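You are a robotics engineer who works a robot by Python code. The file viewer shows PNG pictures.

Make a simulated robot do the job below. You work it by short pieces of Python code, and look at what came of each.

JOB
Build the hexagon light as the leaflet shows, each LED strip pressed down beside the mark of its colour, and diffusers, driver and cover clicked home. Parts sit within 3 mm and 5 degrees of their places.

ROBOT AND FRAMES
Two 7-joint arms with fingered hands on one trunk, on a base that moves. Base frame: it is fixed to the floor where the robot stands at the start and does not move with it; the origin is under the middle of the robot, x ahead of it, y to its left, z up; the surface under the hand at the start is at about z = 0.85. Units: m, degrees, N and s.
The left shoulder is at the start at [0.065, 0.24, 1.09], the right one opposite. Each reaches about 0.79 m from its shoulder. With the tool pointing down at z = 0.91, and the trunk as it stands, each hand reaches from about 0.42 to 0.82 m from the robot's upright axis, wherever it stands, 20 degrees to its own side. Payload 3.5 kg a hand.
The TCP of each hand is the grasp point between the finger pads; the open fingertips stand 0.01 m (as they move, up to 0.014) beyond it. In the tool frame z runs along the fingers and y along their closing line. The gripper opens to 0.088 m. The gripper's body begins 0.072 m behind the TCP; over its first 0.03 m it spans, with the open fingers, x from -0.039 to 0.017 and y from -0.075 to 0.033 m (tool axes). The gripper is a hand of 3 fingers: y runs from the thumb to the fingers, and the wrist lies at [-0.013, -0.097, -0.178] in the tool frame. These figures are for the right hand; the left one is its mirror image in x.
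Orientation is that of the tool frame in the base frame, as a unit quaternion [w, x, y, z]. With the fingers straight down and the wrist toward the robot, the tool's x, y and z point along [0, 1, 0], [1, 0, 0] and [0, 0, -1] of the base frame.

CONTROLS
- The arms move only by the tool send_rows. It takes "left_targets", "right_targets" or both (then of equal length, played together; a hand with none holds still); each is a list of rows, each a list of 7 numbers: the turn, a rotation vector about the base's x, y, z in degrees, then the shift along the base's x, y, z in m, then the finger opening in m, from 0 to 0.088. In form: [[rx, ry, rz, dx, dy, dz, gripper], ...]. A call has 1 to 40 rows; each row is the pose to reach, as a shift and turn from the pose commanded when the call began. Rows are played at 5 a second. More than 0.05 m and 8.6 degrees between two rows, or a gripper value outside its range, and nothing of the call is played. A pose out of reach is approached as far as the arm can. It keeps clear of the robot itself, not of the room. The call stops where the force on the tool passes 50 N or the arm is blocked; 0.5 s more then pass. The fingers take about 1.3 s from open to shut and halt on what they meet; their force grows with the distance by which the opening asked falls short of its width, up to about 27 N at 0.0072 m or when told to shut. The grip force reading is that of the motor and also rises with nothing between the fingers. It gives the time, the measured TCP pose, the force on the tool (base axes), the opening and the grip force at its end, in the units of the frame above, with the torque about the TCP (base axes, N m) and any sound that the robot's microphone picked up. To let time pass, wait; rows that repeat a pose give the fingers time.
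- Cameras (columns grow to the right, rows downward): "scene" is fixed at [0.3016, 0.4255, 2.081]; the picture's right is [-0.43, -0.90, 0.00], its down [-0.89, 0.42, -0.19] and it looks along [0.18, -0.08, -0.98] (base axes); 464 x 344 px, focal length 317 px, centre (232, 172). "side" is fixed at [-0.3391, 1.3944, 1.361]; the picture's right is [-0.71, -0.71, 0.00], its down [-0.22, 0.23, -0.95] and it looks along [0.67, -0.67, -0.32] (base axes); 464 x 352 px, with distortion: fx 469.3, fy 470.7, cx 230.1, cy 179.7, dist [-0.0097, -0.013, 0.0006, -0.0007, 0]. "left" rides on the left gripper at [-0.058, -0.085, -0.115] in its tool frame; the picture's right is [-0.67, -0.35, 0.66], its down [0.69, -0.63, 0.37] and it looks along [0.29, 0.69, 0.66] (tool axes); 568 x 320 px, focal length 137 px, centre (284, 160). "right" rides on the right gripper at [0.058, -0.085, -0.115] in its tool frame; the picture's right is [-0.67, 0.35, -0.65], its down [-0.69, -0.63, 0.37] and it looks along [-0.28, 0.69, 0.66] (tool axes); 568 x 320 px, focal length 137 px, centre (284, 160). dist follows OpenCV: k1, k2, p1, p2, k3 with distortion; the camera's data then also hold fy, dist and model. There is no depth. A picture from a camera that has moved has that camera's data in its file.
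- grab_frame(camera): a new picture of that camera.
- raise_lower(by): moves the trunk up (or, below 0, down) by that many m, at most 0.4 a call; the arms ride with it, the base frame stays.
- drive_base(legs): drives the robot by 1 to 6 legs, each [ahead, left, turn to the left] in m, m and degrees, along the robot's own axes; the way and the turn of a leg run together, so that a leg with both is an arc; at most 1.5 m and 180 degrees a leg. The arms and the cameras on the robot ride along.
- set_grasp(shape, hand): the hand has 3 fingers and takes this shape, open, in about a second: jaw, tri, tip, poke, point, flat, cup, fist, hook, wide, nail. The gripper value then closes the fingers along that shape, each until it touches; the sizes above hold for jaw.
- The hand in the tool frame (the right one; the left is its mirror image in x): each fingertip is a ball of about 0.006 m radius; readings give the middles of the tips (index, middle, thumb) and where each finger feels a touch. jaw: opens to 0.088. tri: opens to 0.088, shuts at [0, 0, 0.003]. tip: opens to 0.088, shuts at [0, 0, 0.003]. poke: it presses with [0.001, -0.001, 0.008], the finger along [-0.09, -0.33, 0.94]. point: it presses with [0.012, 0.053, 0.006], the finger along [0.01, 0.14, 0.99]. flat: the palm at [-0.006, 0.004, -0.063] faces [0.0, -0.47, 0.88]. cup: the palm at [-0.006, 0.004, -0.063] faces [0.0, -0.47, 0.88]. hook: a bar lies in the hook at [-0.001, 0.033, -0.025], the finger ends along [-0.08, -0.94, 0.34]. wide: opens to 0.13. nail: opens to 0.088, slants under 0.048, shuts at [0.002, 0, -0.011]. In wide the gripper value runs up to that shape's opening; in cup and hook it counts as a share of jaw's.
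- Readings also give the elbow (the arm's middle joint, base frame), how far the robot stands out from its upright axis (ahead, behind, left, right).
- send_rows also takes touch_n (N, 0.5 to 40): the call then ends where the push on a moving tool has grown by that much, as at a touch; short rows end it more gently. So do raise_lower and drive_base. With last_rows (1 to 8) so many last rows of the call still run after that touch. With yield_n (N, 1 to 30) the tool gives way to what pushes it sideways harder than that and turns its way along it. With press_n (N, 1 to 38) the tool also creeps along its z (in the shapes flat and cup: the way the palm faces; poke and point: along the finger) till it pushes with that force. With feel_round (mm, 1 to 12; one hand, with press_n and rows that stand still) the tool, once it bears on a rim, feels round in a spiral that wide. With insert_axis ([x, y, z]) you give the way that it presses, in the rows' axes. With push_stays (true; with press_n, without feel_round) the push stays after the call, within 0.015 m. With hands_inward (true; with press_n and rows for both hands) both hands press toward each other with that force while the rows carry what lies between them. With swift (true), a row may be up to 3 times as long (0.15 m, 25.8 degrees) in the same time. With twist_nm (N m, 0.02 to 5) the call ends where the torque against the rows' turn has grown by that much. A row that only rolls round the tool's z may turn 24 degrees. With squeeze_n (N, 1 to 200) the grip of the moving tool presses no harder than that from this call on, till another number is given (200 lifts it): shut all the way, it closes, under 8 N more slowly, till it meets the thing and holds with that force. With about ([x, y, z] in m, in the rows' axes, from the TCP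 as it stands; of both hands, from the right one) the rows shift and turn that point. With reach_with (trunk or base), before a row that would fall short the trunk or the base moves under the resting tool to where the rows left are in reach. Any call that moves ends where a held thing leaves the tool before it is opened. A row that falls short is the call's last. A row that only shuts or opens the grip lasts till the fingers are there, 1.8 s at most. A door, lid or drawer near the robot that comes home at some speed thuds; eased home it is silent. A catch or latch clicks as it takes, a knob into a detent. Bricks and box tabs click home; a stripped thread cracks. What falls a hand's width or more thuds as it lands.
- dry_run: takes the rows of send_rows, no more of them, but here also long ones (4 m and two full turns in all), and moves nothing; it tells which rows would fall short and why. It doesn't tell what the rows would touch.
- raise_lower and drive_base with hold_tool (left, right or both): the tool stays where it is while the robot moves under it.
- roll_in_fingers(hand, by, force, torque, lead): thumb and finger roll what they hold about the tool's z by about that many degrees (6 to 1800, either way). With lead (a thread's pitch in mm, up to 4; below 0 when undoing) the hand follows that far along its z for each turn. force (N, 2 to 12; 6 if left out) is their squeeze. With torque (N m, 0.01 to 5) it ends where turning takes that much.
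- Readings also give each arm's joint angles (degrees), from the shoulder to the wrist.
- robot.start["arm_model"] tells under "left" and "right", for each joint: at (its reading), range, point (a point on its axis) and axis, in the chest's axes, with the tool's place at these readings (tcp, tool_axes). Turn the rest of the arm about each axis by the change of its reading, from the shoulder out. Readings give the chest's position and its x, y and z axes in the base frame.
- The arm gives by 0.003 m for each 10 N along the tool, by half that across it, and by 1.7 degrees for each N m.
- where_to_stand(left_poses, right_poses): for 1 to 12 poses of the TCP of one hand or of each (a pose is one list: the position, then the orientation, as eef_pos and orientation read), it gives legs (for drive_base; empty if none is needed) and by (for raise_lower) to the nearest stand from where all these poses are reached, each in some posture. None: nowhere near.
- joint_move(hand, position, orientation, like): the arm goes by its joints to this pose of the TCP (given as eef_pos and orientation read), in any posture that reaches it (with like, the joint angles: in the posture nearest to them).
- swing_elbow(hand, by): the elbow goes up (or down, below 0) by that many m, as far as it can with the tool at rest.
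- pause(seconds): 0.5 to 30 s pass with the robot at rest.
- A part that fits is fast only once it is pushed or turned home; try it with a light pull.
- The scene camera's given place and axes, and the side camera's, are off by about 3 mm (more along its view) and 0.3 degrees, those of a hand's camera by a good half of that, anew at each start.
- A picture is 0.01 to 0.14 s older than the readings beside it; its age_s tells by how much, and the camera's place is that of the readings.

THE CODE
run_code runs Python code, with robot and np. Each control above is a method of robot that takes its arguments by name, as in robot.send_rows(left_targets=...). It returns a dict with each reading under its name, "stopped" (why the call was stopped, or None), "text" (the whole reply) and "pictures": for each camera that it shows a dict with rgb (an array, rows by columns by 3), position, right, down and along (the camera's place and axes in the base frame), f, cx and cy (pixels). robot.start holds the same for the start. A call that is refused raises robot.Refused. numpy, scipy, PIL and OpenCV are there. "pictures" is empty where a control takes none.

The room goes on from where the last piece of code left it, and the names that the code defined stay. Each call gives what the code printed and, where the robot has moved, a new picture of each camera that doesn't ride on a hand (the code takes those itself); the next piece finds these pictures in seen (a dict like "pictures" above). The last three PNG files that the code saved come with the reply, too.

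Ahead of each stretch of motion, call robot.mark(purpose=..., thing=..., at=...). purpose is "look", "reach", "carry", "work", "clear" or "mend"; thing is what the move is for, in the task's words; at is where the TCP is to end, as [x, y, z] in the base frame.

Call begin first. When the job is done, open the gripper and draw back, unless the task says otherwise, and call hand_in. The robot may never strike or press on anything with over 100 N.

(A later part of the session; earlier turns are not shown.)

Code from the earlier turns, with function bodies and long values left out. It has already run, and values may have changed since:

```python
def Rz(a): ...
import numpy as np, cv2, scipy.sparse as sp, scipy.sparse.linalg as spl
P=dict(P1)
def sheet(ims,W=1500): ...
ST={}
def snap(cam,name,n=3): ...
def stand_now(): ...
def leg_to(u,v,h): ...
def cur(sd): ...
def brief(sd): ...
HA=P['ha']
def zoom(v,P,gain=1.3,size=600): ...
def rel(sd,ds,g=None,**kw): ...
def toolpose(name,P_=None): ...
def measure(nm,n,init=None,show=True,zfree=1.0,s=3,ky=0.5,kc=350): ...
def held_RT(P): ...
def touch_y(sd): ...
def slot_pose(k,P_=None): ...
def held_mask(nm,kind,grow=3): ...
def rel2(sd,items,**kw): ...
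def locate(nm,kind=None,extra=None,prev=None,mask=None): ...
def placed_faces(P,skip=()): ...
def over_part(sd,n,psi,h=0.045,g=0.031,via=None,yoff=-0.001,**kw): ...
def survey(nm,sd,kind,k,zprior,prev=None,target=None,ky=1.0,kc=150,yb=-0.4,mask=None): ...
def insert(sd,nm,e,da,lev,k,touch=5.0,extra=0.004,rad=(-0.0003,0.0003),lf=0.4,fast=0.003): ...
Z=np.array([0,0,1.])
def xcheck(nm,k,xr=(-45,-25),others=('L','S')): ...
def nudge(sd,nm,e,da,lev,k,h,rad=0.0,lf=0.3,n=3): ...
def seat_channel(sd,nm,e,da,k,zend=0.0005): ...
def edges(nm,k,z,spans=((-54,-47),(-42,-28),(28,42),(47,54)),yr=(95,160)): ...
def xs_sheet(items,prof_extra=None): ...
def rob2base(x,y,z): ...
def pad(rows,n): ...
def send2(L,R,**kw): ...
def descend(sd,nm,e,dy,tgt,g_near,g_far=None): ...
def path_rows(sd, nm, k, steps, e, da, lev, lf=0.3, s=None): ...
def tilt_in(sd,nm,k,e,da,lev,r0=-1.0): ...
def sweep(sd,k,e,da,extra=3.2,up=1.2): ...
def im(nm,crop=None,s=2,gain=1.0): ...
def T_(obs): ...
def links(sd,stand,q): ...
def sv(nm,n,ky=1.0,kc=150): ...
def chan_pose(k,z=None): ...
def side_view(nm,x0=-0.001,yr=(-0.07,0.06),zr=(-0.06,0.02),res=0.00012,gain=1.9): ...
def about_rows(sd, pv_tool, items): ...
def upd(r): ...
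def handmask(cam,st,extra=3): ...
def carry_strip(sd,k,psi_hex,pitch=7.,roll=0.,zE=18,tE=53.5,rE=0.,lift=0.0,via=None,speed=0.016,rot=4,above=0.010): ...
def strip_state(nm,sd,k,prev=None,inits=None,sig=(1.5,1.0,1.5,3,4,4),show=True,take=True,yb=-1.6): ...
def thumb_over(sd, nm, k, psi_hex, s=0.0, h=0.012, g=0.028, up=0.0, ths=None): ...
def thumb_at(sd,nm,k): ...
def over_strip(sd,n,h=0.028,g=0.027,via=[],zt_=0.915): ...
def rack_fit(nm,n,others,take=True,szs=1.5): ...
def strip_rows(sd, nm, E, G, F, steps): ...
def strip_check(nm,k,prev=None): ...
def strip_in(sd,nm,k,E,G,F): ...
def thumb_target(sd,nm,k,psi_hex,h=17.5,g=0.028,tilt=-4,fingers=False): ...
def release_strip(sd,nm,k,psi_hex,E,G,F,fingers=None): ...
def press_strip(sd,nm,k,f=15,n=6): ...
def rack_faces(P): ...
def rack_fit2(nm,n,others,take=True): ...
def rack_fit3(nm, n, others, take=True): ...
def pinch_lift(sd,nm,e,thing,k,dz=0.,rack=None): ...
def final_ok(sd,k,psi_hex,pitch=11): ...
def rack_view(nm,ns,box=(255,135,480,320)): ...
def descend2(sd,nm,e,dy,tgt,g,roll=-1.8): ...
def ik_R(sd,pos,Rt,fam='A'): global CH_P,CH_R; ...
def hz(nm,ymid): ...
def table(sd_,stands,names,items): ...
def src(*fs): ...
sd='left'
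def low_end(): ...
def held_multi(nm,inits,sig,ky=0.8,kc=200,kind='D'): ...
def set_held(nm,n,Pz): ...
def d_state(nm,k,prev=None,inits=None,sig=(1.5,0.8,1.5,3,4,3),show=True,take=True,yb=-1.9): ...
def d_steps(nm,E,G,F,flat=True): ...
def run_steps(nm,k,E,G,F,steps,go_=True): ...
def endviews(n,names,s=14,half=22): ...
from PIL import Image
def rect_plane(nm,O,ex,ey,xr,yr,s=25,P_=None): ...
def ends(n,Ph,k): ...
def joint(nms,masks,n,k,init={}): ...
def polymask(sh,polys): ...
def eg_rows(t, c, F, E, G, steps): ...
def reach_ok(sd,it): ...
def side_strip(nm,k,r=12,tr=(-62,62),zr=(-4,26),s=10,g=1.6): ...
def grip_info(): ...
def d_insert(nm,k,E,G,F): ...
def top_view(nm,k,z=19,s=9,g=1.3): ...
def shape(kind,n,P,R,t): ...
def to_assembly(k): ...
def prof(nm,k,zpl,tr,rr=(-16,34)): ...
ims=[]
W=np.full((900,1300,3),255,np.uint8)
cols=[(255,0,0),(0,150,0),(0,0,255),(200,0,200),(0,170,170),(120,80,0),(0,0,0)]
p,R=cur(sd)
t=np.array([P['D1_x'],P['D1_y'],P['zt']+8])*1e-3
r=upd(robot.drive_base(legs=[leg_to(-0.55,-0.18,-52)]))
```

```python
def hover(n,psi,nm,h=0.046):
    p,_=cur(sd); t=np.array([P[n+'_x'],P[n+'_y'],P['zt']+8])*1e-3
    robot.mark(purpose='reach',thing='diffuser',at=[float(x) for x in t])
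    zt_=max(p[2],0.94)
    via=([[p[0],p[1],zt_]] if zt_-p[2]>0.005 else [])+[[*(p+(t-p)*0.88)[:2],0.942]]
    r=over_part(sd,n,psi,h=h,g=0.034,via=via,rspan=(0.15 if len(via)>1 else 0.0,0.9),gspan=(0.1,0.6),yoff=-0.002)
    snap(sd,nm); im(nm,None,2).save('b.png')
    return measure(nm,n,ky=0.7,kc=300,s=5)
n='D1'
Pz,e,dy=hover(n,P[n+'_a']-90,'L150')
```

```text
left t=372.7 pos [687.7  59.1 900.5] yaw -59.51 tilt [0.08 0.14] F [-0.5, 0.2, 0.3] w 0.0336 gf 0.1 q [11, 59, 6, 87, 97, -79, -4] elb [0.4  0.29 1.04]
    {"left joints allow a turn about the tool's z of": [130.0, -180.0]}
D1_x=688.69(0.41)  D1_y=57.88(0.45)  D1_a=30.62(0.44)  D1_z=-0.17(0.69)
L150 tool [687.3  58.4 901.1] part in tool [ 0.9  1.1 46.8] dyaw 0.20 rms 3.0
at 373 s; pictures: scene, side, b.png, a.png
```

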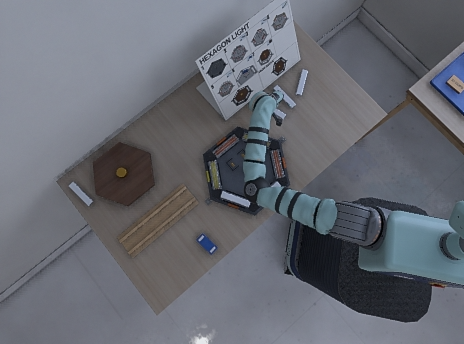

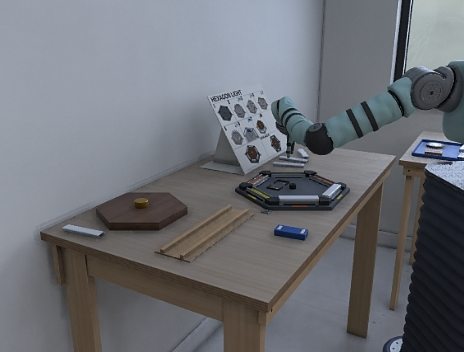

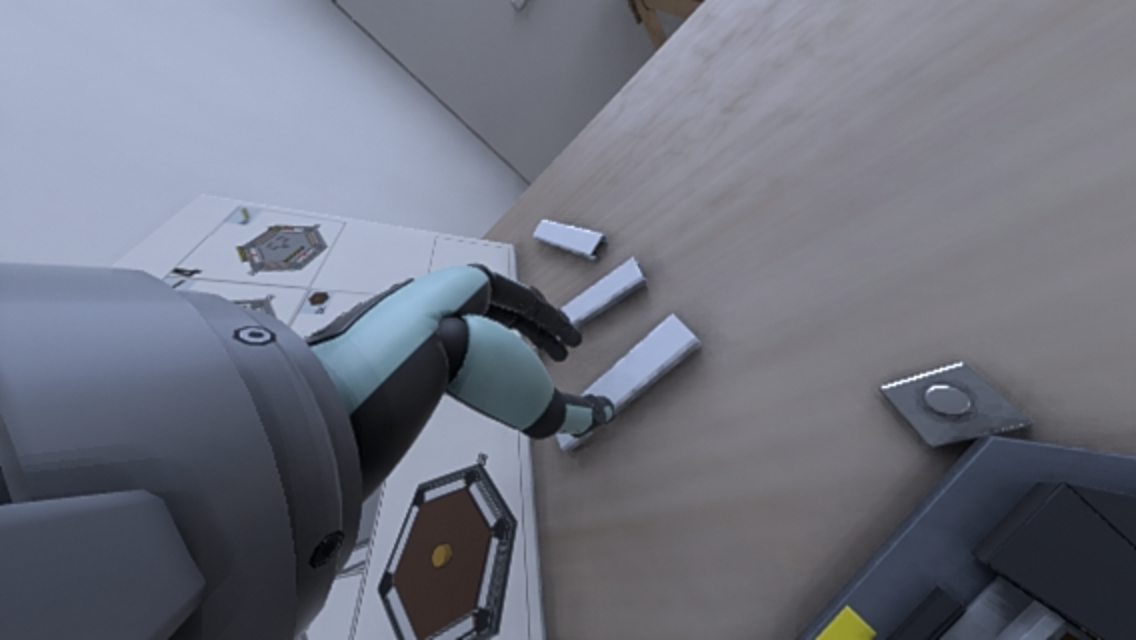

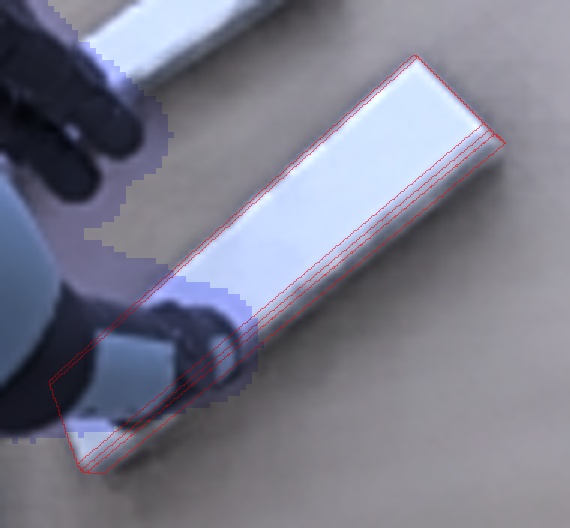

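```python
def grab(n,nm0,nm1,nm2,Pz,e,dy):
    r=descend2(sd,nm0,e,dy,(0.3,-2.0,7.3),0.030,roll=-1.0)
    P.update({k:Pz[k] for k in Pz if k.startswith(n+'_')})
    snap(sd,nm1); Pz,e,dy=measure(nm1,n,ky=0.7,kc=300,s=2,zfree=1.5)
    t,R=toolpose(nm1); err=e*1000-np.array([0.3,-2.5,8.0])
    assert abs(err[0])<4 and abs(err[1])<3.5 and abs(err[2])<4 and abs(dy)<2.5,(err,dy)
    if abs(err[1])>1.6 or err[2]>0.9 or err[2]<-2:
        d=R@(err*[0.5,0.8,0.9]*1e-3); rel(sd,[d,d],g=[0.030,0.028])
    r=rel(sd,[Z*0]*2,g=0.0,squeeze_n=5); grip_info()
    snap(sd,nm2); Pz,e,dy=measure(nm2,n,init=Pz,ky=0.7,kc=300,s=2,zfree=1.5); set_held(nm2,n,Pz); print('touch mid',touch_y(sd))
    T=np.array(ST[sd+'_fingertips']); span=1000*((T[0,1]+T[1,1])/2-T[2,1]); print('span',span)
    return 31.3<span<34.5 and all(x is not None for x in ST.get(sd+'_touch',[None]))
ok=grab(n,'L150','L151','L152',Pz,e,dy); print(ok)
```

```text
left t=373.9 pos [690.2  56.1 861.1] yaw -59.15 tilt [-0.82 -0.46] F [0.7, 0.6, -0.3] w 0.0296 gf 0.0 q [11, 54, 5, 83, 92, -74, -10] elb [0.39 0.28 1.03]
    {'left_mean force': [-0.01, -0.27, 0.13], 'right_mean force': [0.43, 0.03, 0.15], "left joints allow a turn about the tool's z of": [90.0, -180.0]}
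D1_x=688.42(0.30)  D1_y=59.35(0.32)  D1_a=30.51(0.35)  D1_z=-0.97(0.48)
L151 tool [688.8  57.2 862. ] part in tool [ 0.7 -2.2  8.5] dyaw -0.37 rms 2.4
left t=375.3 pos [690.1  56.1 860.8] yaw -59.15 tilt [-0.82 -0.46] F [-0.2, -0.1, 0.7] w 0.0177 gf 5.4 q [11, 54, 5, 83, 92, -74, -10] elb [0.39 0.28 1.03]
    {'left_mean force': [-0.1, -0.01, 0.49], 'left_touch': [[-0.0048, 0.0115, 0.0048], [0.0095, 0.0123, 0.0038], [0.0003, -0.0122, 0.0028]], 'right_mean force': [0.03, -0.06, 0.21], "left joints allow a turn about the tool's z of": [90.0, -180.0]}
tips [[-5.4, 15.7, 4.2], [9.5, 16.4, 4.3], [0.3, -17.3, 2.8]] touch [[-0.0048, 0.0115, 0.0048], [0.0095, 0.0123, 0.0038], [0.0003, -0.0122, 0.0028]]
D1_x=688.71(0.30)  D1_y=58.75(0.31)  D1_a=31.87(0.34)  D1_z=-0.79(0.42)
L152 tool [688.8  57.2 861.8] part in tool [ 0.7 -1.5  8. ] dyaw 0.98 rms 2.4
{'x': np.float64(0.69), 'y': np.float64(-1.5), 'z': np.float64(8.05), 'a': np.float64(0.98), 'r': np.float64(1.01), 'p': np.float64(0.25)}
touch mid -0.6249999999999988
span 33.35
True
at 375 s; pictures: scene, side, a.png
```

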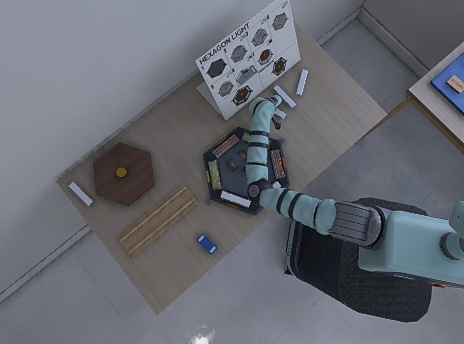

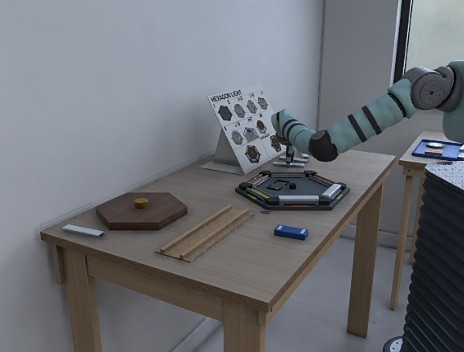

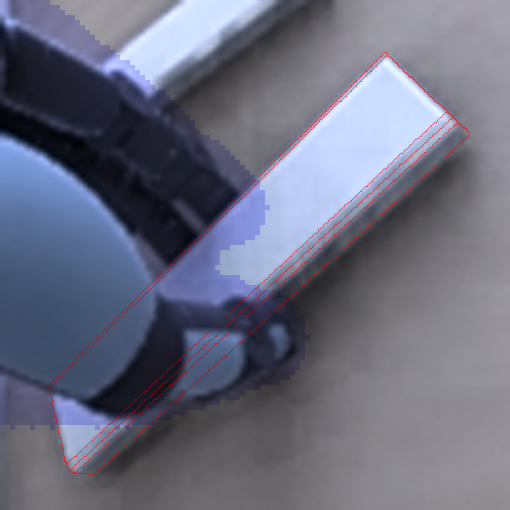

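```python
k=300; c,a=chan_pose(k,0)
robot.mark(purpose='carry',thing='diffuser',at=[float(x) for x in c+Z*0.014])
r=carry_strip(sd,k,-60,pitch=4,roll=6,zE=18.5,tE=55,rE=-1.3,lift=0.048,speed=0.025,rot=4,above=0.014)
grip_info()
E,G,F=d_state('L153',k,prev=None,inits=[(P['h_x'],touch_y(sd)-1.6,P['h_z'],P['h_a'],P['h_r'],P['h_p'])],sig=(1,0.7,1,2,1,2))
im('L153',None,2).save('b.png')
```

```text
high end above low end by 8.0 mm
left t=377.7 pos [594.9 178.8 895.9] yaw -45.92 tilt [6.87 1.05] F [0.8, 0.1, 0.3] w 0.0180 gf 5.4 q [-22, 60, 27, 109, 89, -75, 8] elb [0.29 0.38 1.07]
    {'left_touch': [[-0.006, 0.0122, 0.0042], [0.0088, 0.0105, 0.0041], [-0.0012, -0.0122, 0.0026]], "left joints allow a turn about the tool's z of": [250.0, -100.0]}
tips [[-5.4, 15.7, 4.2], [9.5, 16.4, 4.3], [-0.6, -16.9, 3.0]] touch [[-0.006, 0.0122, 0.0042], [0.0088, 0.0105, 0.0041], [-0.0012, -0.0122, 0.0026]]
L153 h_x=0.35 h_y=-2.16 h_z=8.05 h_a=1.79 h_r=0.99 h_p=0.39 rms 4.2
L153 cam err [ 0.29  0.38 -0.7  -0.08 -0.   -0.02] rms 2.9 tool [592.9 180.8 896.6]
low end (r,t,z) [-5.1 56.8 19.6]  high end [ -6.  -57.1  27.2] outer leg higher by -2.2  tool [-2.6  0.8 31.2] thumb side r sign -1
at 378 s; pictures: scene, side, a.png, b.png
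```

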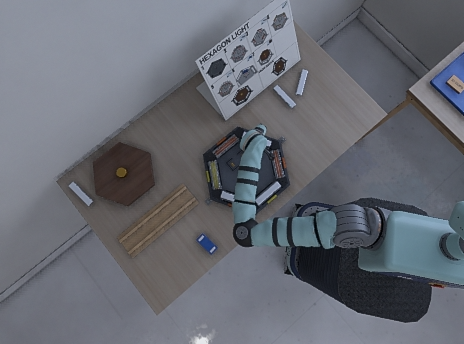

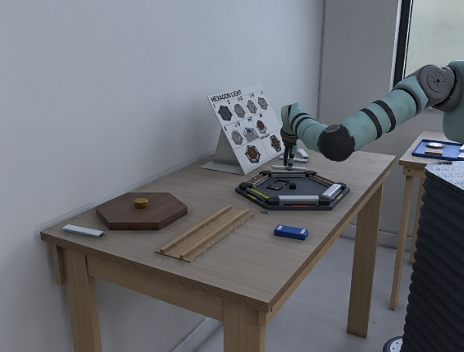

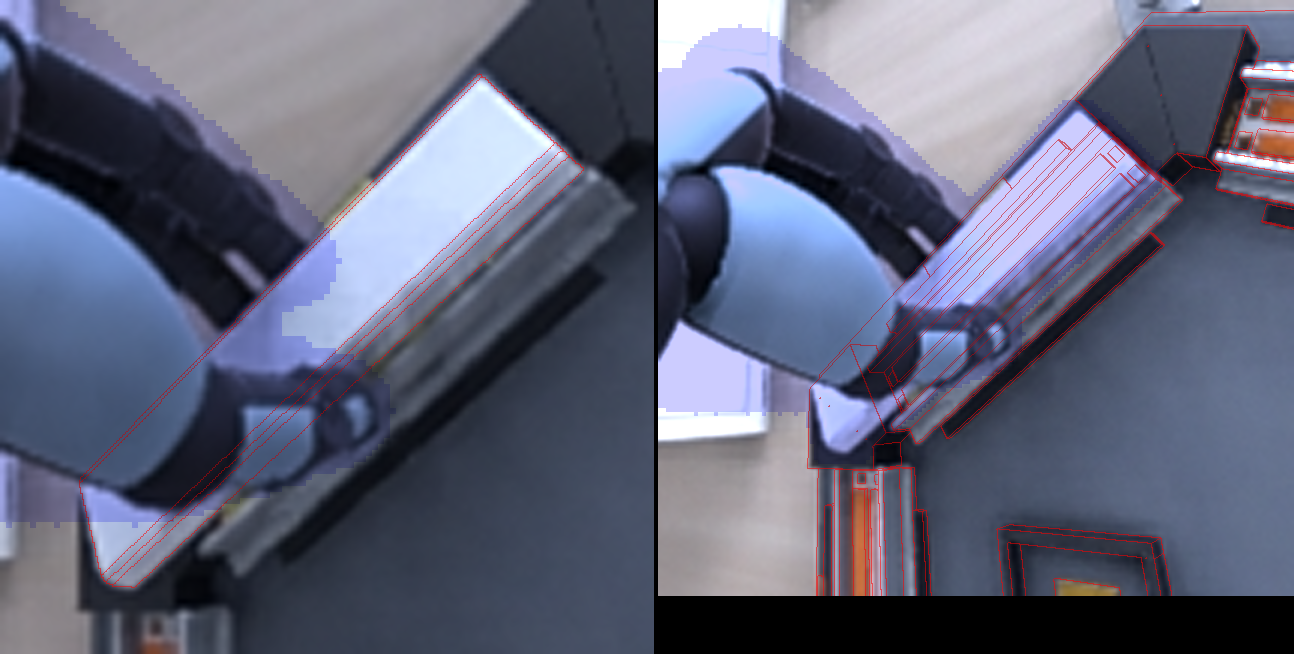

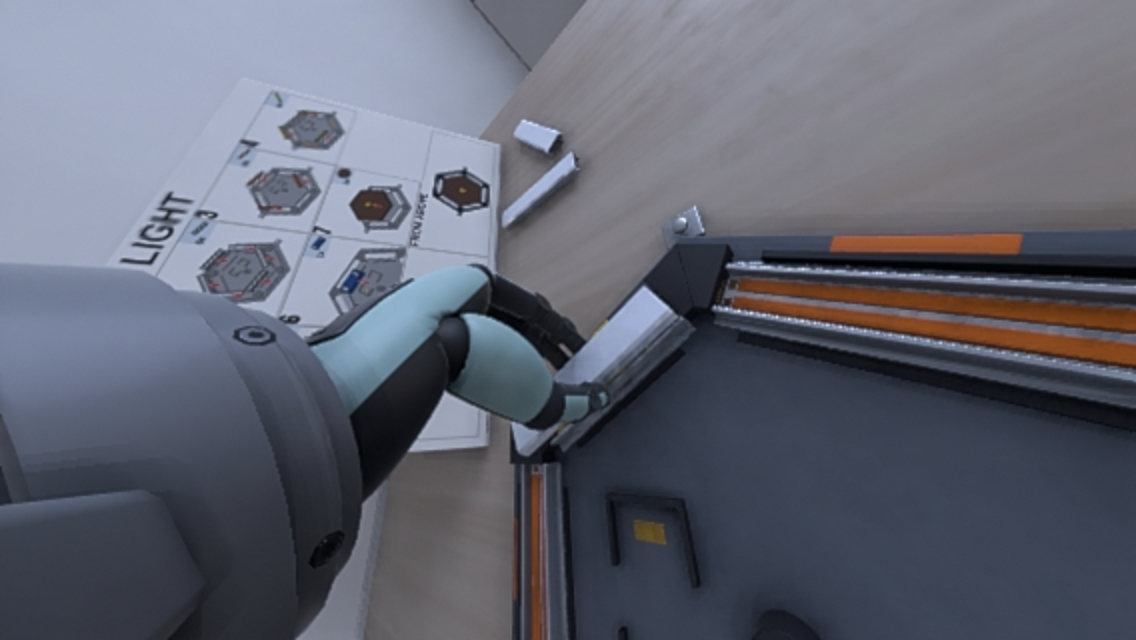

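```python
def d_insert(nm,k,E,G,F):
    c,a=chan_pose(k,0); t,R=toolpose(nm); Rh,th=held_RT(P); w=F@R@Rh[:,1]; w=w*np.sign(w[0]); ro=np.degrees(np.arcsin(w[2])); s=np.sign(ro)
    o=1.2*s; print('roll',round(ro,1))
    steps=[(0.2*E[0]+0.8*o,0.2*E[1]+0.8*55.3,min(16.5,E[2]-1),0.2*G[0]+0.8*o,min(24.5,G[2]-1),0,0),(o,55.3,12,o,20,0,0),(o,56.0,9.6,o,17.5,0,0),(o,57.9,9.0,o,15.5,0,0),(o,57.9,8.6,o,12,0,0),(o*0.8,57.6,8.0,o*0.8,8.8,0,0),(0.2*s,57.3,7.3,0.2*s,7.3,-ro*0.3,0),(-0.2*s,57.2,6.5,-0.2*s,6.5,-ro*0.7,0),(0,57.2,5.4,0,5.4,-ro*0.9,0),(0,57.2,4.9,0,4.9,-ro*0.9,0)]
    if np.hypot(E[0]-o,E[1]-55.5)>3.5: steps=[(0.5*E[0]+0.5*o,0.5*E[1]+0.5*55.3,max(E[2]-1,17),0.5*G[0]+0.5*o,max(G[2]-1,25),0,0)]+steps
    it=eg_rows(t,c,F,E,G,steps); assert reach_ok(sd,it)
    robot.mark(purpose='work',thing='diffuser',at=[float(x) for x in c+Z*0.013])
    return rel2(sd,it)
r=d_insert('L153',k,E,G,F); grip_info(); print(r.get('heard'))
E,G,F=d_state('L154',k,prev='L153',inits=[(P['h_x'],touch_y(sd)-1.6,P['h_z'],P['h_a'],P['h_r'],P['h_p'])],sig=(1.5,0.8,1.5,3,2,3))
im('L154',(240,125,380,245),7,1.4).save('b.png')
```

```text
roll -6.5
left t=380.2 pos [598.3 177.1 879.8] yaw -46.42 tilt [ 0.36 -0.6 ] F [-1.9, 1.0, 3.7] w 0.0180 gf 5.3 q [-21, 54, 28, 106, 91, -71, 0] elb [0.28 0.37 1.04]
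    {'left_touch': [[-0.0064, 0.0107, 0.0043], [0.009, 0.0113, 0.0025], [-0.0011, -0.0134, 0.0036]], "left joints allow a turn about the tool's z of": [240.0, -210.0], 'heard': 'snap'}
tips [[-5.2, 14.5, 3.4], [9.1, 14.4, 2.5], [-0.6, -16.9, 3.0]] touch [[-0.0064, 0.0107, 0.0043], [0.009, 0.0113, 0.0025], [-0.0011, -0.0134, 0.0036]]
snap
L154 h_x=0.35 h_y=-2.71 h_z=7.16 h_a=1.02 h_r=0.11 h_p=1.54 rms 3.4
L154 cam err [ 0.63  0.95 -1.31 -0.07  0.12  0.04] rms 3.3 tool [596.  177.3 880.3]
low end (r,t,z) [-1.  57.7  8.5]  high end [ -0.4 -56.5   6.8] outer leg higher by -0.1  tool [ 2.1  1.1 14.8] thumb side r sign -1
at 380 s; pictures: scene, side, a.png, b.png
```

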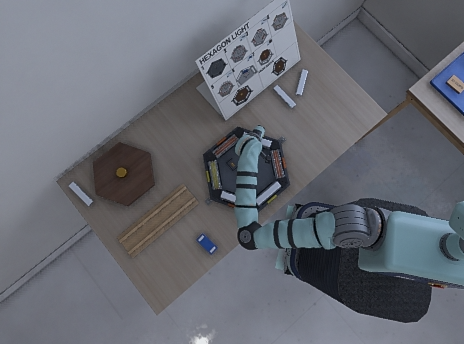

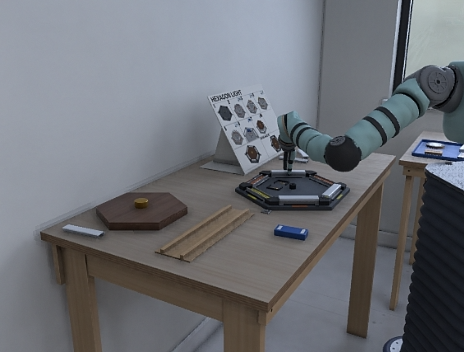

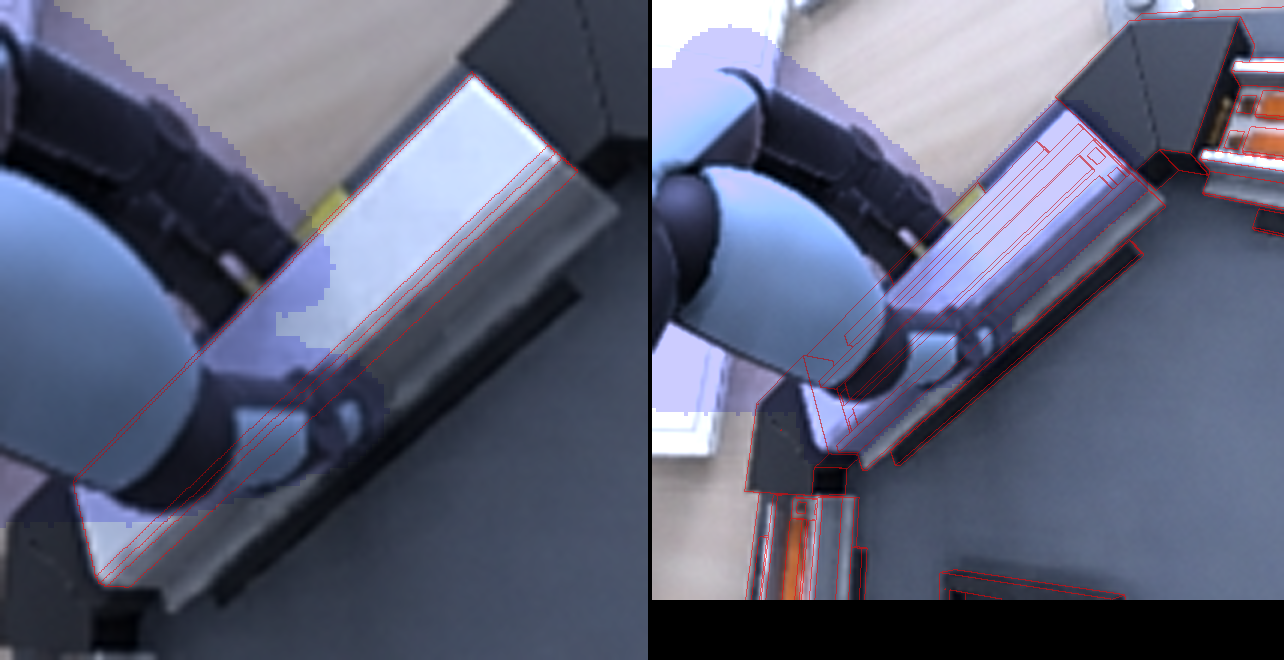

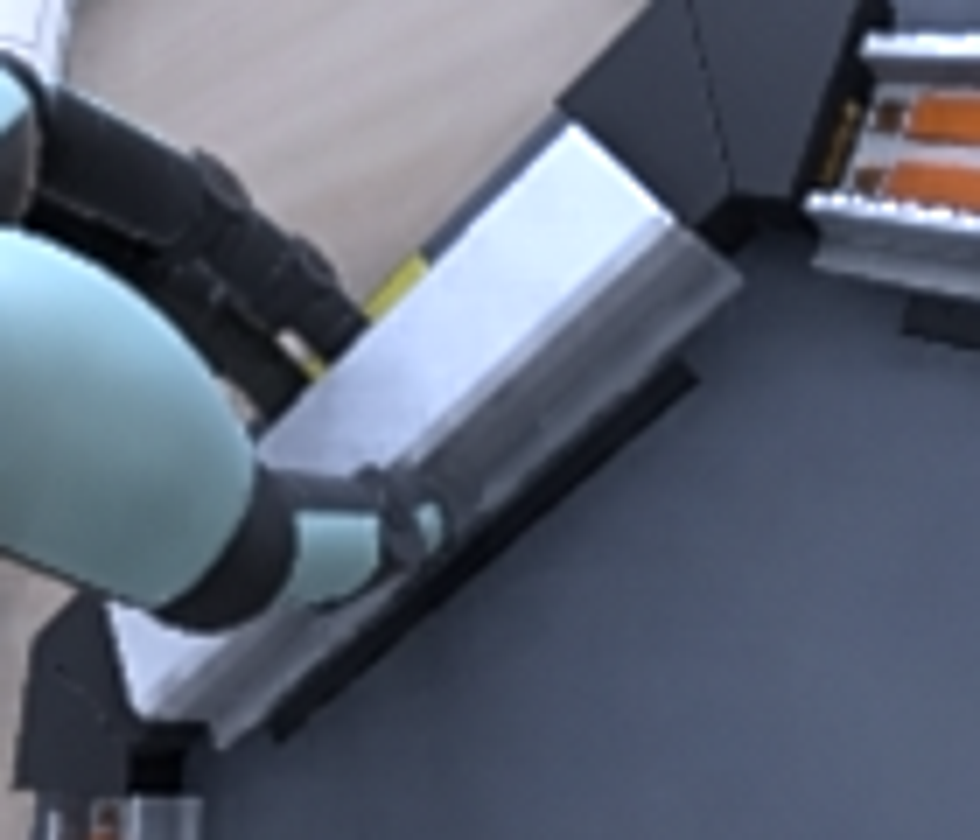

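```python
def let_go(k,nm,prev,h=0.05):
    p,R=cur(sd); robot.mark(purpose='clear',thing='diffuser',at=[float(p[0]),float(p[1]),float(p[2]+h)])
    r=rel(sd,[Z*0],g=0.034); grip_info(); assert not ST.get(sd+'_touch') or all(x is None for x in ST[sd+'_touch']) or True
    r=rel(sd,[Z*0.004,Z*0.014,Z*0.032,Z*h])
    to_assembly(k); snap(sd,nm,4); v=locate(nm,extra=placed_faces,prev=prev)
    Ph,vs=joint([nm],[None],'a%d'%k,k)
    sheet([zoom(vs[0],P,1.6,700),im(nm,vs[0].box,6,1.8)]).save('a.png'); im(nm,None,2,1.3).save('b.png'); return Ph
Ph=let_go(300,'L155','L154')
```

```text
left t=382.0 pos [599.3 175.3 878.8] yaw -46.42 tilt [ 0.32 -0.49] F [0.0, -0.4, 0.3] w 0.0314 gf 0.0 q [-21, 54, 28, 106, 91, -71, 0] elb [0.28 0.37 1.04]
    {'left_mean force': [-0.7, 0.1, 0.88], 'right_mean force': [0.18, 0.04, 0.07], "left joints allow a turn about the tool's z of": [240.0, -210.0]}
tips [[-4.9, 23.3, 3.5], [9.7, 23.0, 3.9], [0.3, -24.3, 2.4]] touch None
left t=383.4 pos [599.5 174.5 928.5] yaw -46.42 tilt [ 0.43 -0.45] F [0.4, -0.4, -0.5] w 0.0314 gf 0.1 q [-24, 60, 33, 110, 97, -74, 5] elb [0.28 0.38 1.07]
    {"left joints allow a turn about the tool's z of": [240.0, -100.0]}
L155 cam err [ 0.29  0.48 -2.14  0.16  0.18 -0.14] rms 3.3 tool [597.2 177.8 928.8]
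a300_x=-0.11(0.56)  a300_y=-0.31(0.26)  a300_z=0.31(0.75)  a300_a=-0.25(0.50)  a300_r=-0.38(2.06)  a300_p=0.68(0.89)
  end (r,t,z) [-0.5 56.8 -0.4]
  end (r,t,z) [ -1.  -57.4   1. ]
  outer leg higher by 0.1
[2.0]
at 383 s; pictures: scene, side, a.png, b.png
```

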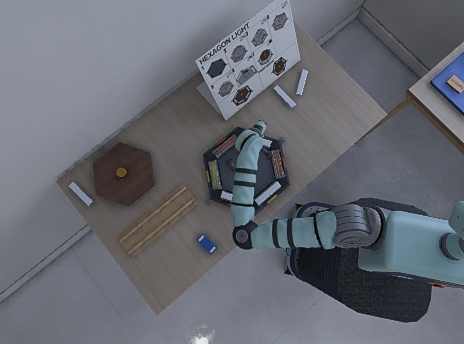

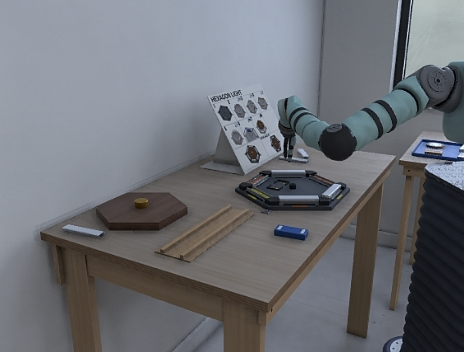

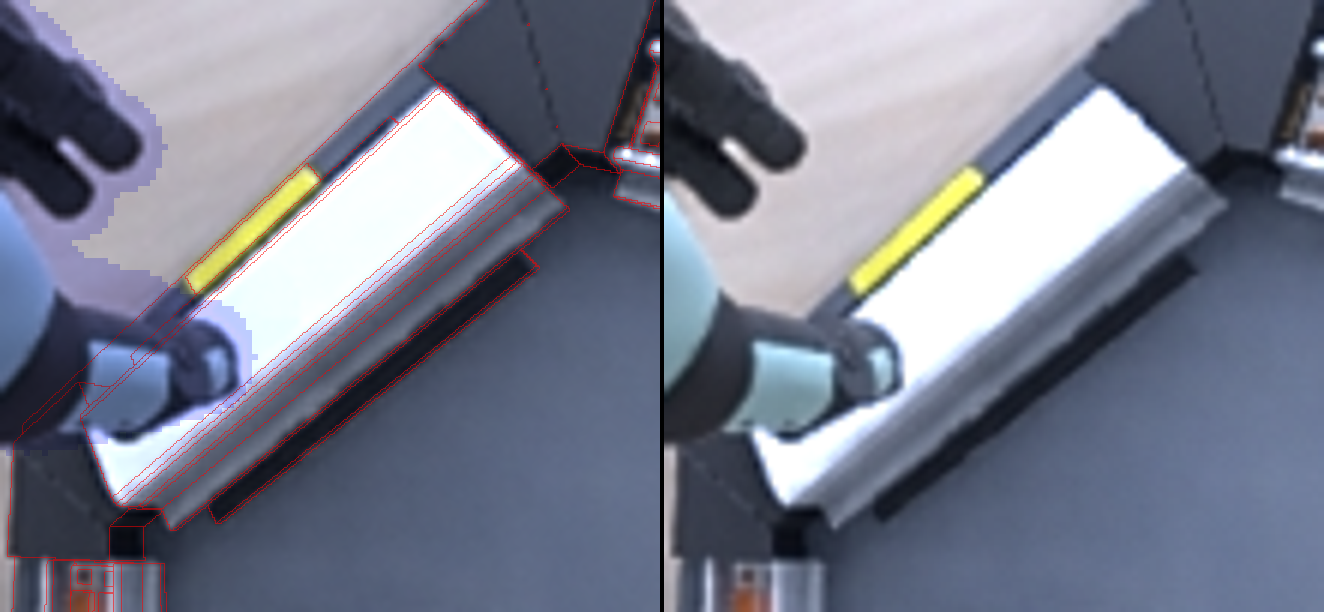

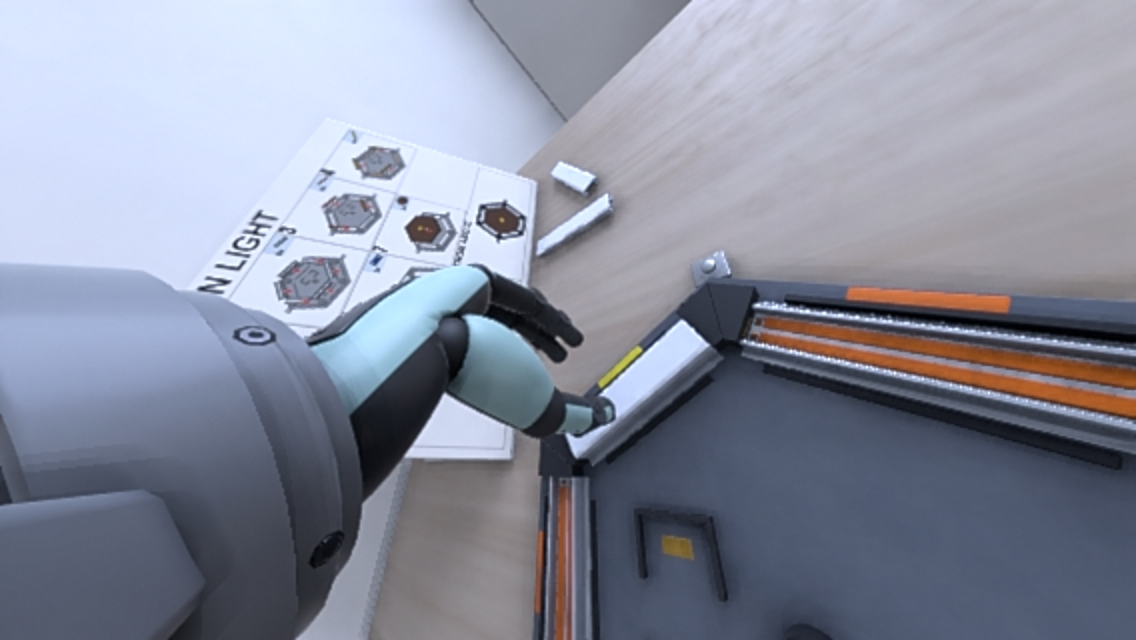

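```python
n='D2'
Pz,e,dy=hover(n,P[n+'_a']-90,'L156')
```

```text
left t=385.9 pos [718.2 -11.  900.7] yaw -74.49 tilt [-0.34 -0.05] F [1.1, 0.4, -0.2] w 0.0314 gf 0.1 q [30, 55, -5, 70, 104, -84, -20] elb [0.45 0.22 1.05]
    {"left joints allow a turn about the tool's z of": [50.0, -180.0]}
D2_x=720.17(0.36)  D2_y=-9.13(0.50)  D2_a=15.65(0.45)  D2_z=-0.05(0.66)
L156 tool [717.6  -9.5 901.8] part in tool [ 2.7 -0.1 47.4] dyaw 0.07 rms 3.2
at 386 s; pictures: scene, side, b.png, a.png
```

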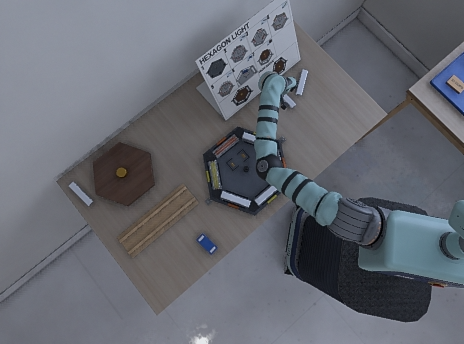

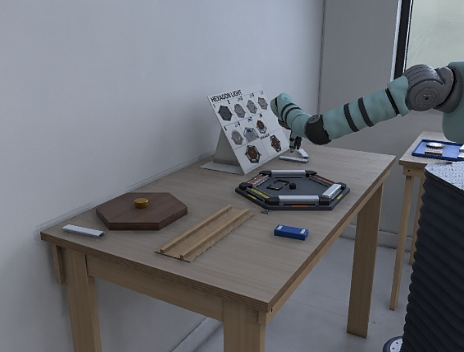

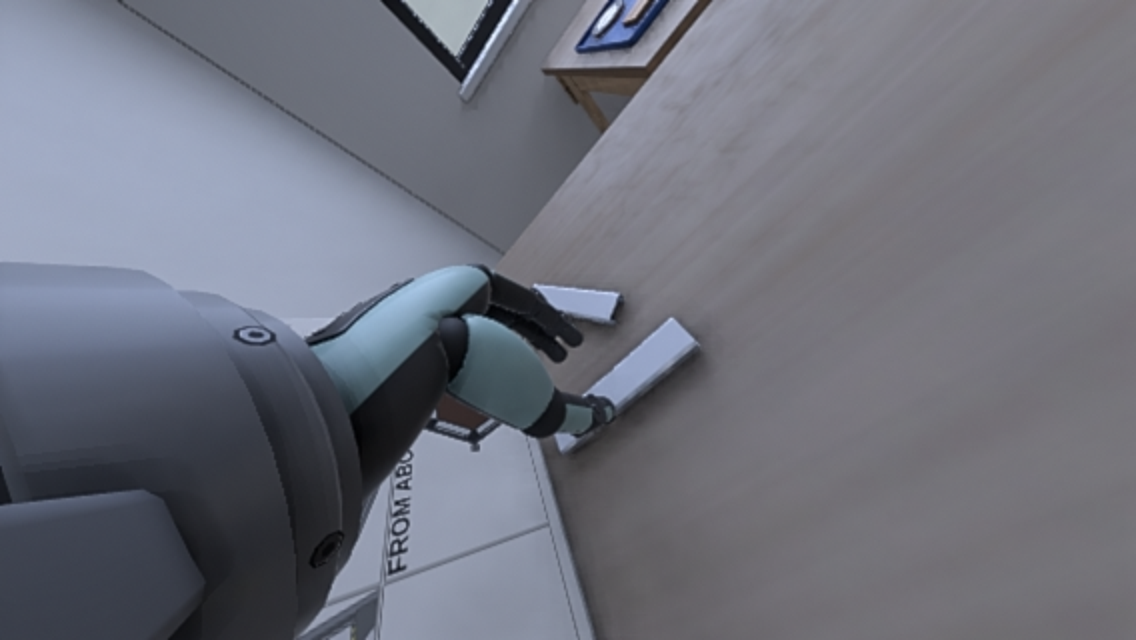

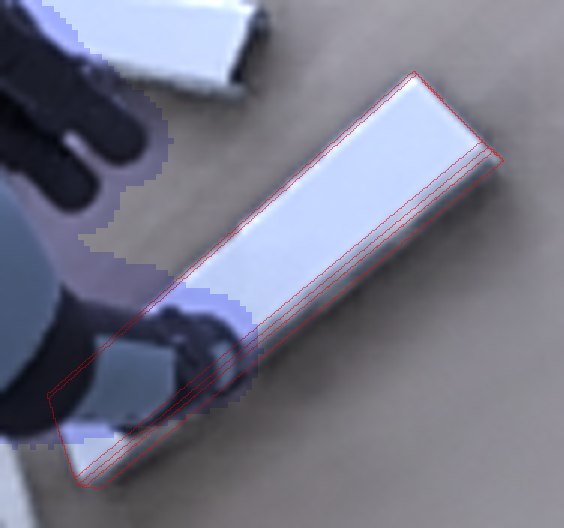

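```python
ok=grab(n,'L156','L157','L158',Pz,e,dy); print(ok)
```

```text
left t=387.4 pos [720.4 -11.6 861.6] yaw -74.49 tilt [-0.55 -0.19] F [-0.6, -0.4, 0.6] w 0.0303 gf 0.0 q [30, 52, -5, 65, 101, -80, -26] elb [0.44 0.21 1.04]
    {'left_mean force': [-0.1, 0.1, 1.65], 'left_touch': [[-0.0093, 0.023, 0.0102], None, None], 'right_mean force': [-0.09, 0.05, 0.06], "left joints allow a turn about the tool's z of": [40.0, -180.0]}
D2_x=719.91(0.26)  D2_y=-10.37(0.39)  D2_a=15.61(0.38)  D2_z=-0.68(0.54)
L157 tool [719.4 -10.9 860.8] part in tool [ 0.6 -0.5  6.9] dyaw 0.01 rms 2.7
left t=388.3 pos [722.5 -12.6 861.1] yaw -74.49 tilt [-0.67 -0.21] F [-0.9, -0.2, 1.1] w 0.0268 gf 0.1 q [30, 51, -5, 65, 101, -80, -26] elb [0.45 0.21 1.04]
    {"left joints allow a turn about the tool's z of": [40.0, -180.0]}
left t=389.4 pos [722.5 -12.5 861.1] yaw -74.49 tilt [-0.67 -0.21] F [-0.2, 0.4, -0.4] w 0.0200 gf 5.1 q [30, 51, -5, 65, 101, -80, -26] elb [0.45 0.21 1.04]
    {'left_mean force': [0.01, -0.01, 0.06], 'left_touch': [[-0.0061, 0.012, 0.0029], [0.0093, 0.0117, 0.0029], [0.0007, -0.0117, 0.0034]], 'right_mean force': [-0.1, 0.17, 0.08], "left joints allow a turn about the tool's z of": [40.0, -180.0]}
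tips [[-5.1, 17.3, 3.0], [10.1, 16.4, 3.9], [0.0, -15.9, 1.9]] touch [[-0.0061, 0.012, 0.0029], [0.0093, 0.0117, 0.0029], [0.0007, -0.0117, 0.0034]]
D2_x=719.97(0.25)  D2_y=-11.11(0.34)  D2_a=17.30(0.34)  D2_z=-0.37(0.42)
L158 tool [720.  -12.4 861.4] part in tool [ 0.2 -1.3  7.2] dyaw 1.77 rms 2.6
{'x': np.float64(0.25), 'y': np.float64(-1.32), 'z': np.float64(7.22), 'a': np.float64(1.77), 'r': np.float64(0.7), 'p': np.float64(0.2)}
touch mid 0.47499999999999976
span 32.75
True
at 389 s; pictures: scene, side, a.png
```

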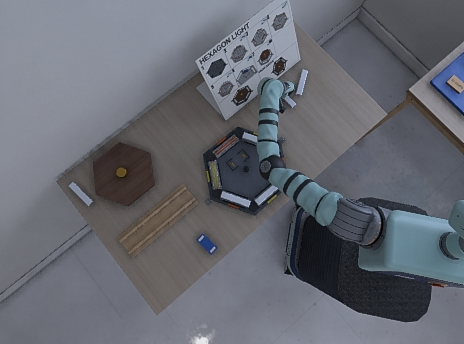

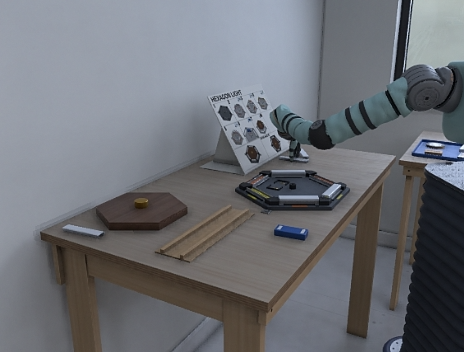

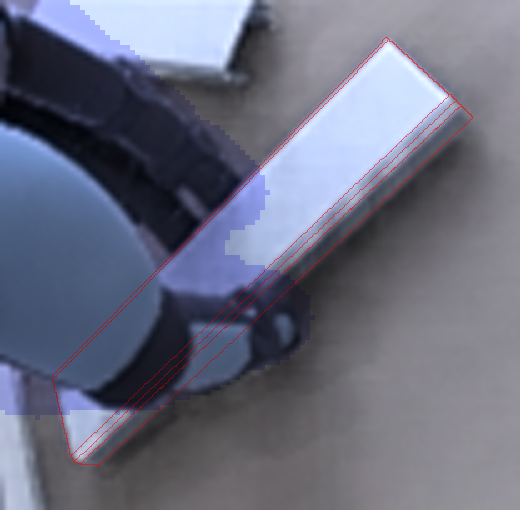

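```python
k=240; c,a=chan_pose(k,0)
robot.mark(purpose='carry',thing='diffuser',at=[float(x) for x in c+Z*0.014])
r=carry_strip(sd,k,-120,pitch=4,roll=6,zE=18.5,tE=55,rE=-0.8,lift=0.052,speed=0.03,rot=4,above=0.016)
grip_info()
E,G,F=d_state('L159',k,prev=None,inits=[(P['h_x'],touch_y(sd)-1.6,P['h_z'],P['h_a'],P['h_r'],P['h_p'])],sig=(1,0.7,1,2,1,2))
im('L159',None,2,1.3).save('b.png')
Ph,vs=joint(['L159'],[held_mask('L159','D')],'a180',180)
```

```text
high end above low end by 8.0 mm
left t=392.8 pos [473.9 146.3 896.3] yaw -106.04 tilt [ 4.79 -5.42] F [-0.1, 0.7, 0.1] w 0.0188 gf 5.2 q [-29, 58, 28, 120, 120, -94, -39] elb [0.27 0.39 1.07]
    {'left_touch': [[-0.0044, 0.0112, 0.0036], [0.0107, 0.0107, 0.0024], [0.0014, -0.0131, 0.0029]], "left joints allow a turn about the tool's z of": [200.0, -70.0]}
tips [[-4.4, 15.6, 3.4], [10.2, 16.3, 2.5], [0.5, -17.2, 3.3]] touch [[-0.0044, 0.0112, 0.0036], [0.0107, 0.0107, 0.0024], [0.0014, -0.0131, 0.0029]]
L159 h_x=1.22 h_y=-2.16 h_z=7.48 h_a=0.42 h_r=0.55 h_p=0.93 rms 4.2
L159 cam err [ 1.75 -1.38 -1.48 -0.07  0.12  0.01] rms 3.9 tool [472.2 146.9 896.1]
low end (r,t,z) [-2.9 57.6 20.6]  high end [ -0.8 -56.5  26.5] outer leg higher by -2.2  tool [ 1.   2.3 30.6] thumb side r sign -1
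a180_x=0.97(0.15)  a180_y=0.49(0.13)  a180_z=-0.86(0.22)  a180_a=-0.13(0.14)  a180_r=0.65(0.64)  a180_p=-0.74(0.35)
  end (r,t,z) [ 1.8 57.6 -0.1]
  end (r,t,z) [  1.5 -56.6  -1.6]
  outer leg higher by -0.2
[1.9]
at 393 s; pictures: scene, side, a.png, b.png
```

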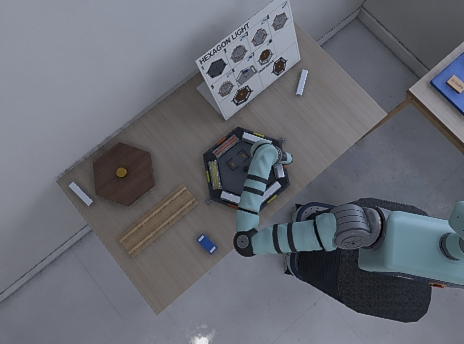

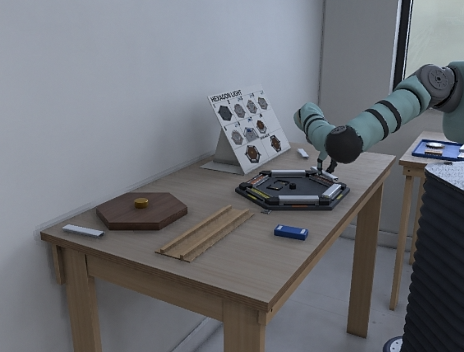

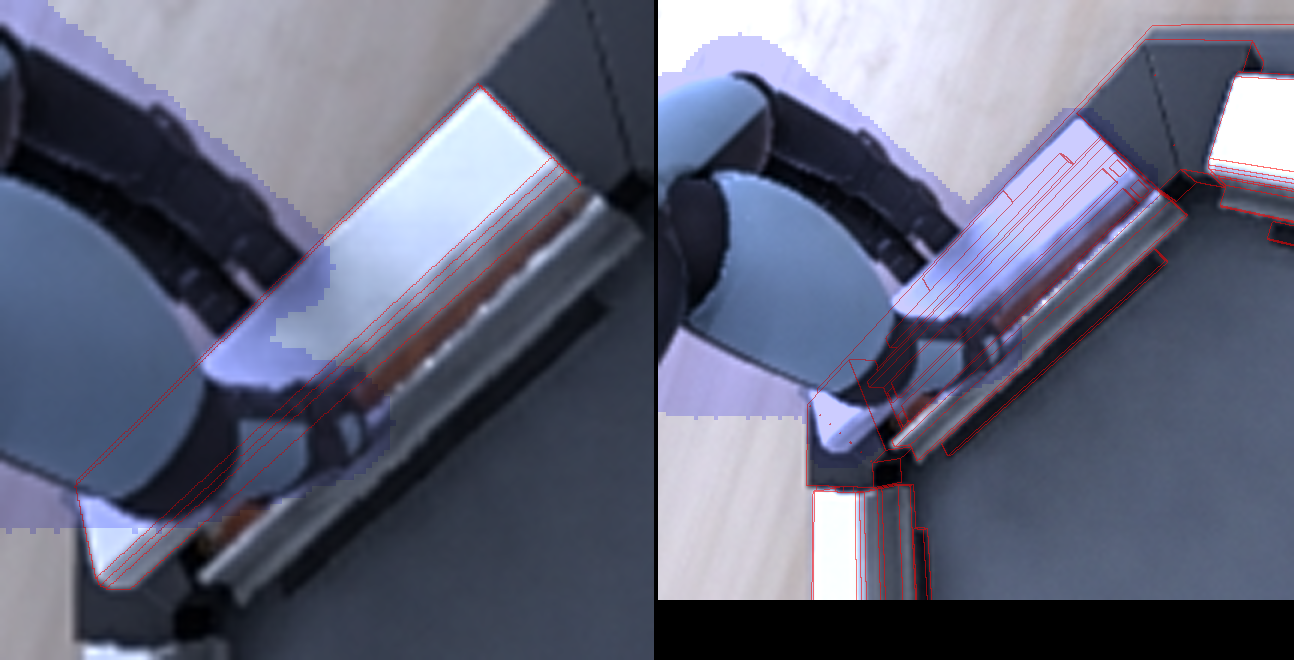

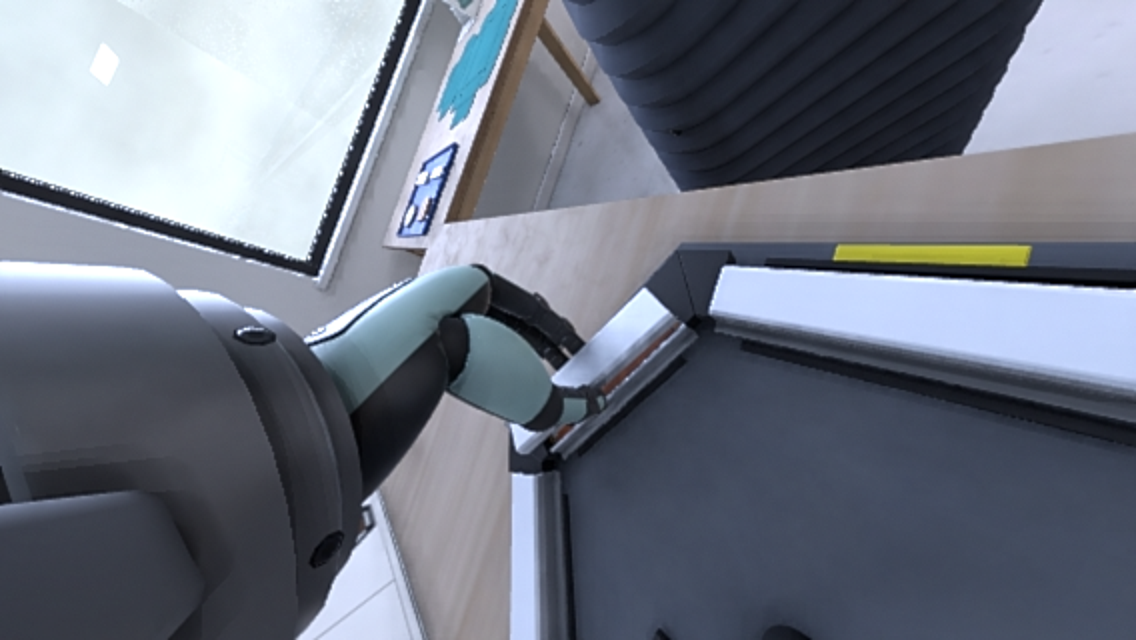

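```python
r=d_insert('L159',k,E,G,F); grip_info(); print(r.get('heard'))
E,G,F=d_state('L160',k,prev='L159',inits=[(P['h_x'],touch_y(sd)-1.6,P['h_z'],P['h_a'],P['h_r'],P['h_p'])],sig=(1.5,0.8,1.5,3,2,3))
im('L160',(240,125,380,245),7,1.4).save('b.png')
```

```text
roll -6.7
left t=394.8 pos [474.6 144.7 877.8] yaw -105.63 tilt [-0.14 -1.02] F [1.6, 0.9, 4.7] w 0.0201 gf 4.8 q [-27, 56, 25, 114, 125, -94, -43] elb [0.27 0.38 1.06]
    {'left_touch': [[-0.0052, 0.0111, 0.0031], [0.0095, 0.0115, 0.0035], [0.0013, -0.0126, 0.0029]], "left joints allow a turn about the tool's z of": [200.0, -100.0], 'heard': 'snap'}
tips [[-4.9, 15.7, 2.5], [10.2, 14.9, 3.0], [1.2, -17.9, 2.8]] touch [[-0.0052, 0.0111, 0.0031], [0.0095, 0.0115, 0.0035], [0.0013, -0.0126, 0.0029]]
snap
L160 h_x=1.77 h_y=-2.62 h_z=6.55 h_a=0.72 h_r=-0.03 h_p=1.34 rms 3.2
L160 cam err [ 1.09 -1.56 -1.56  0.11  0.12 -0.12] rms 3.3 tool [472.3 146.  879.3]
low end (r,t,z) [-0.6 57.2  7.7]  high end [ -0.9 -57.    7. ] outer leg higher by -0.0  tool [ 1.9  2.  13.8] thumb side r sign -1
at 395 s; pictures: scene, side, a.png, b.png
```

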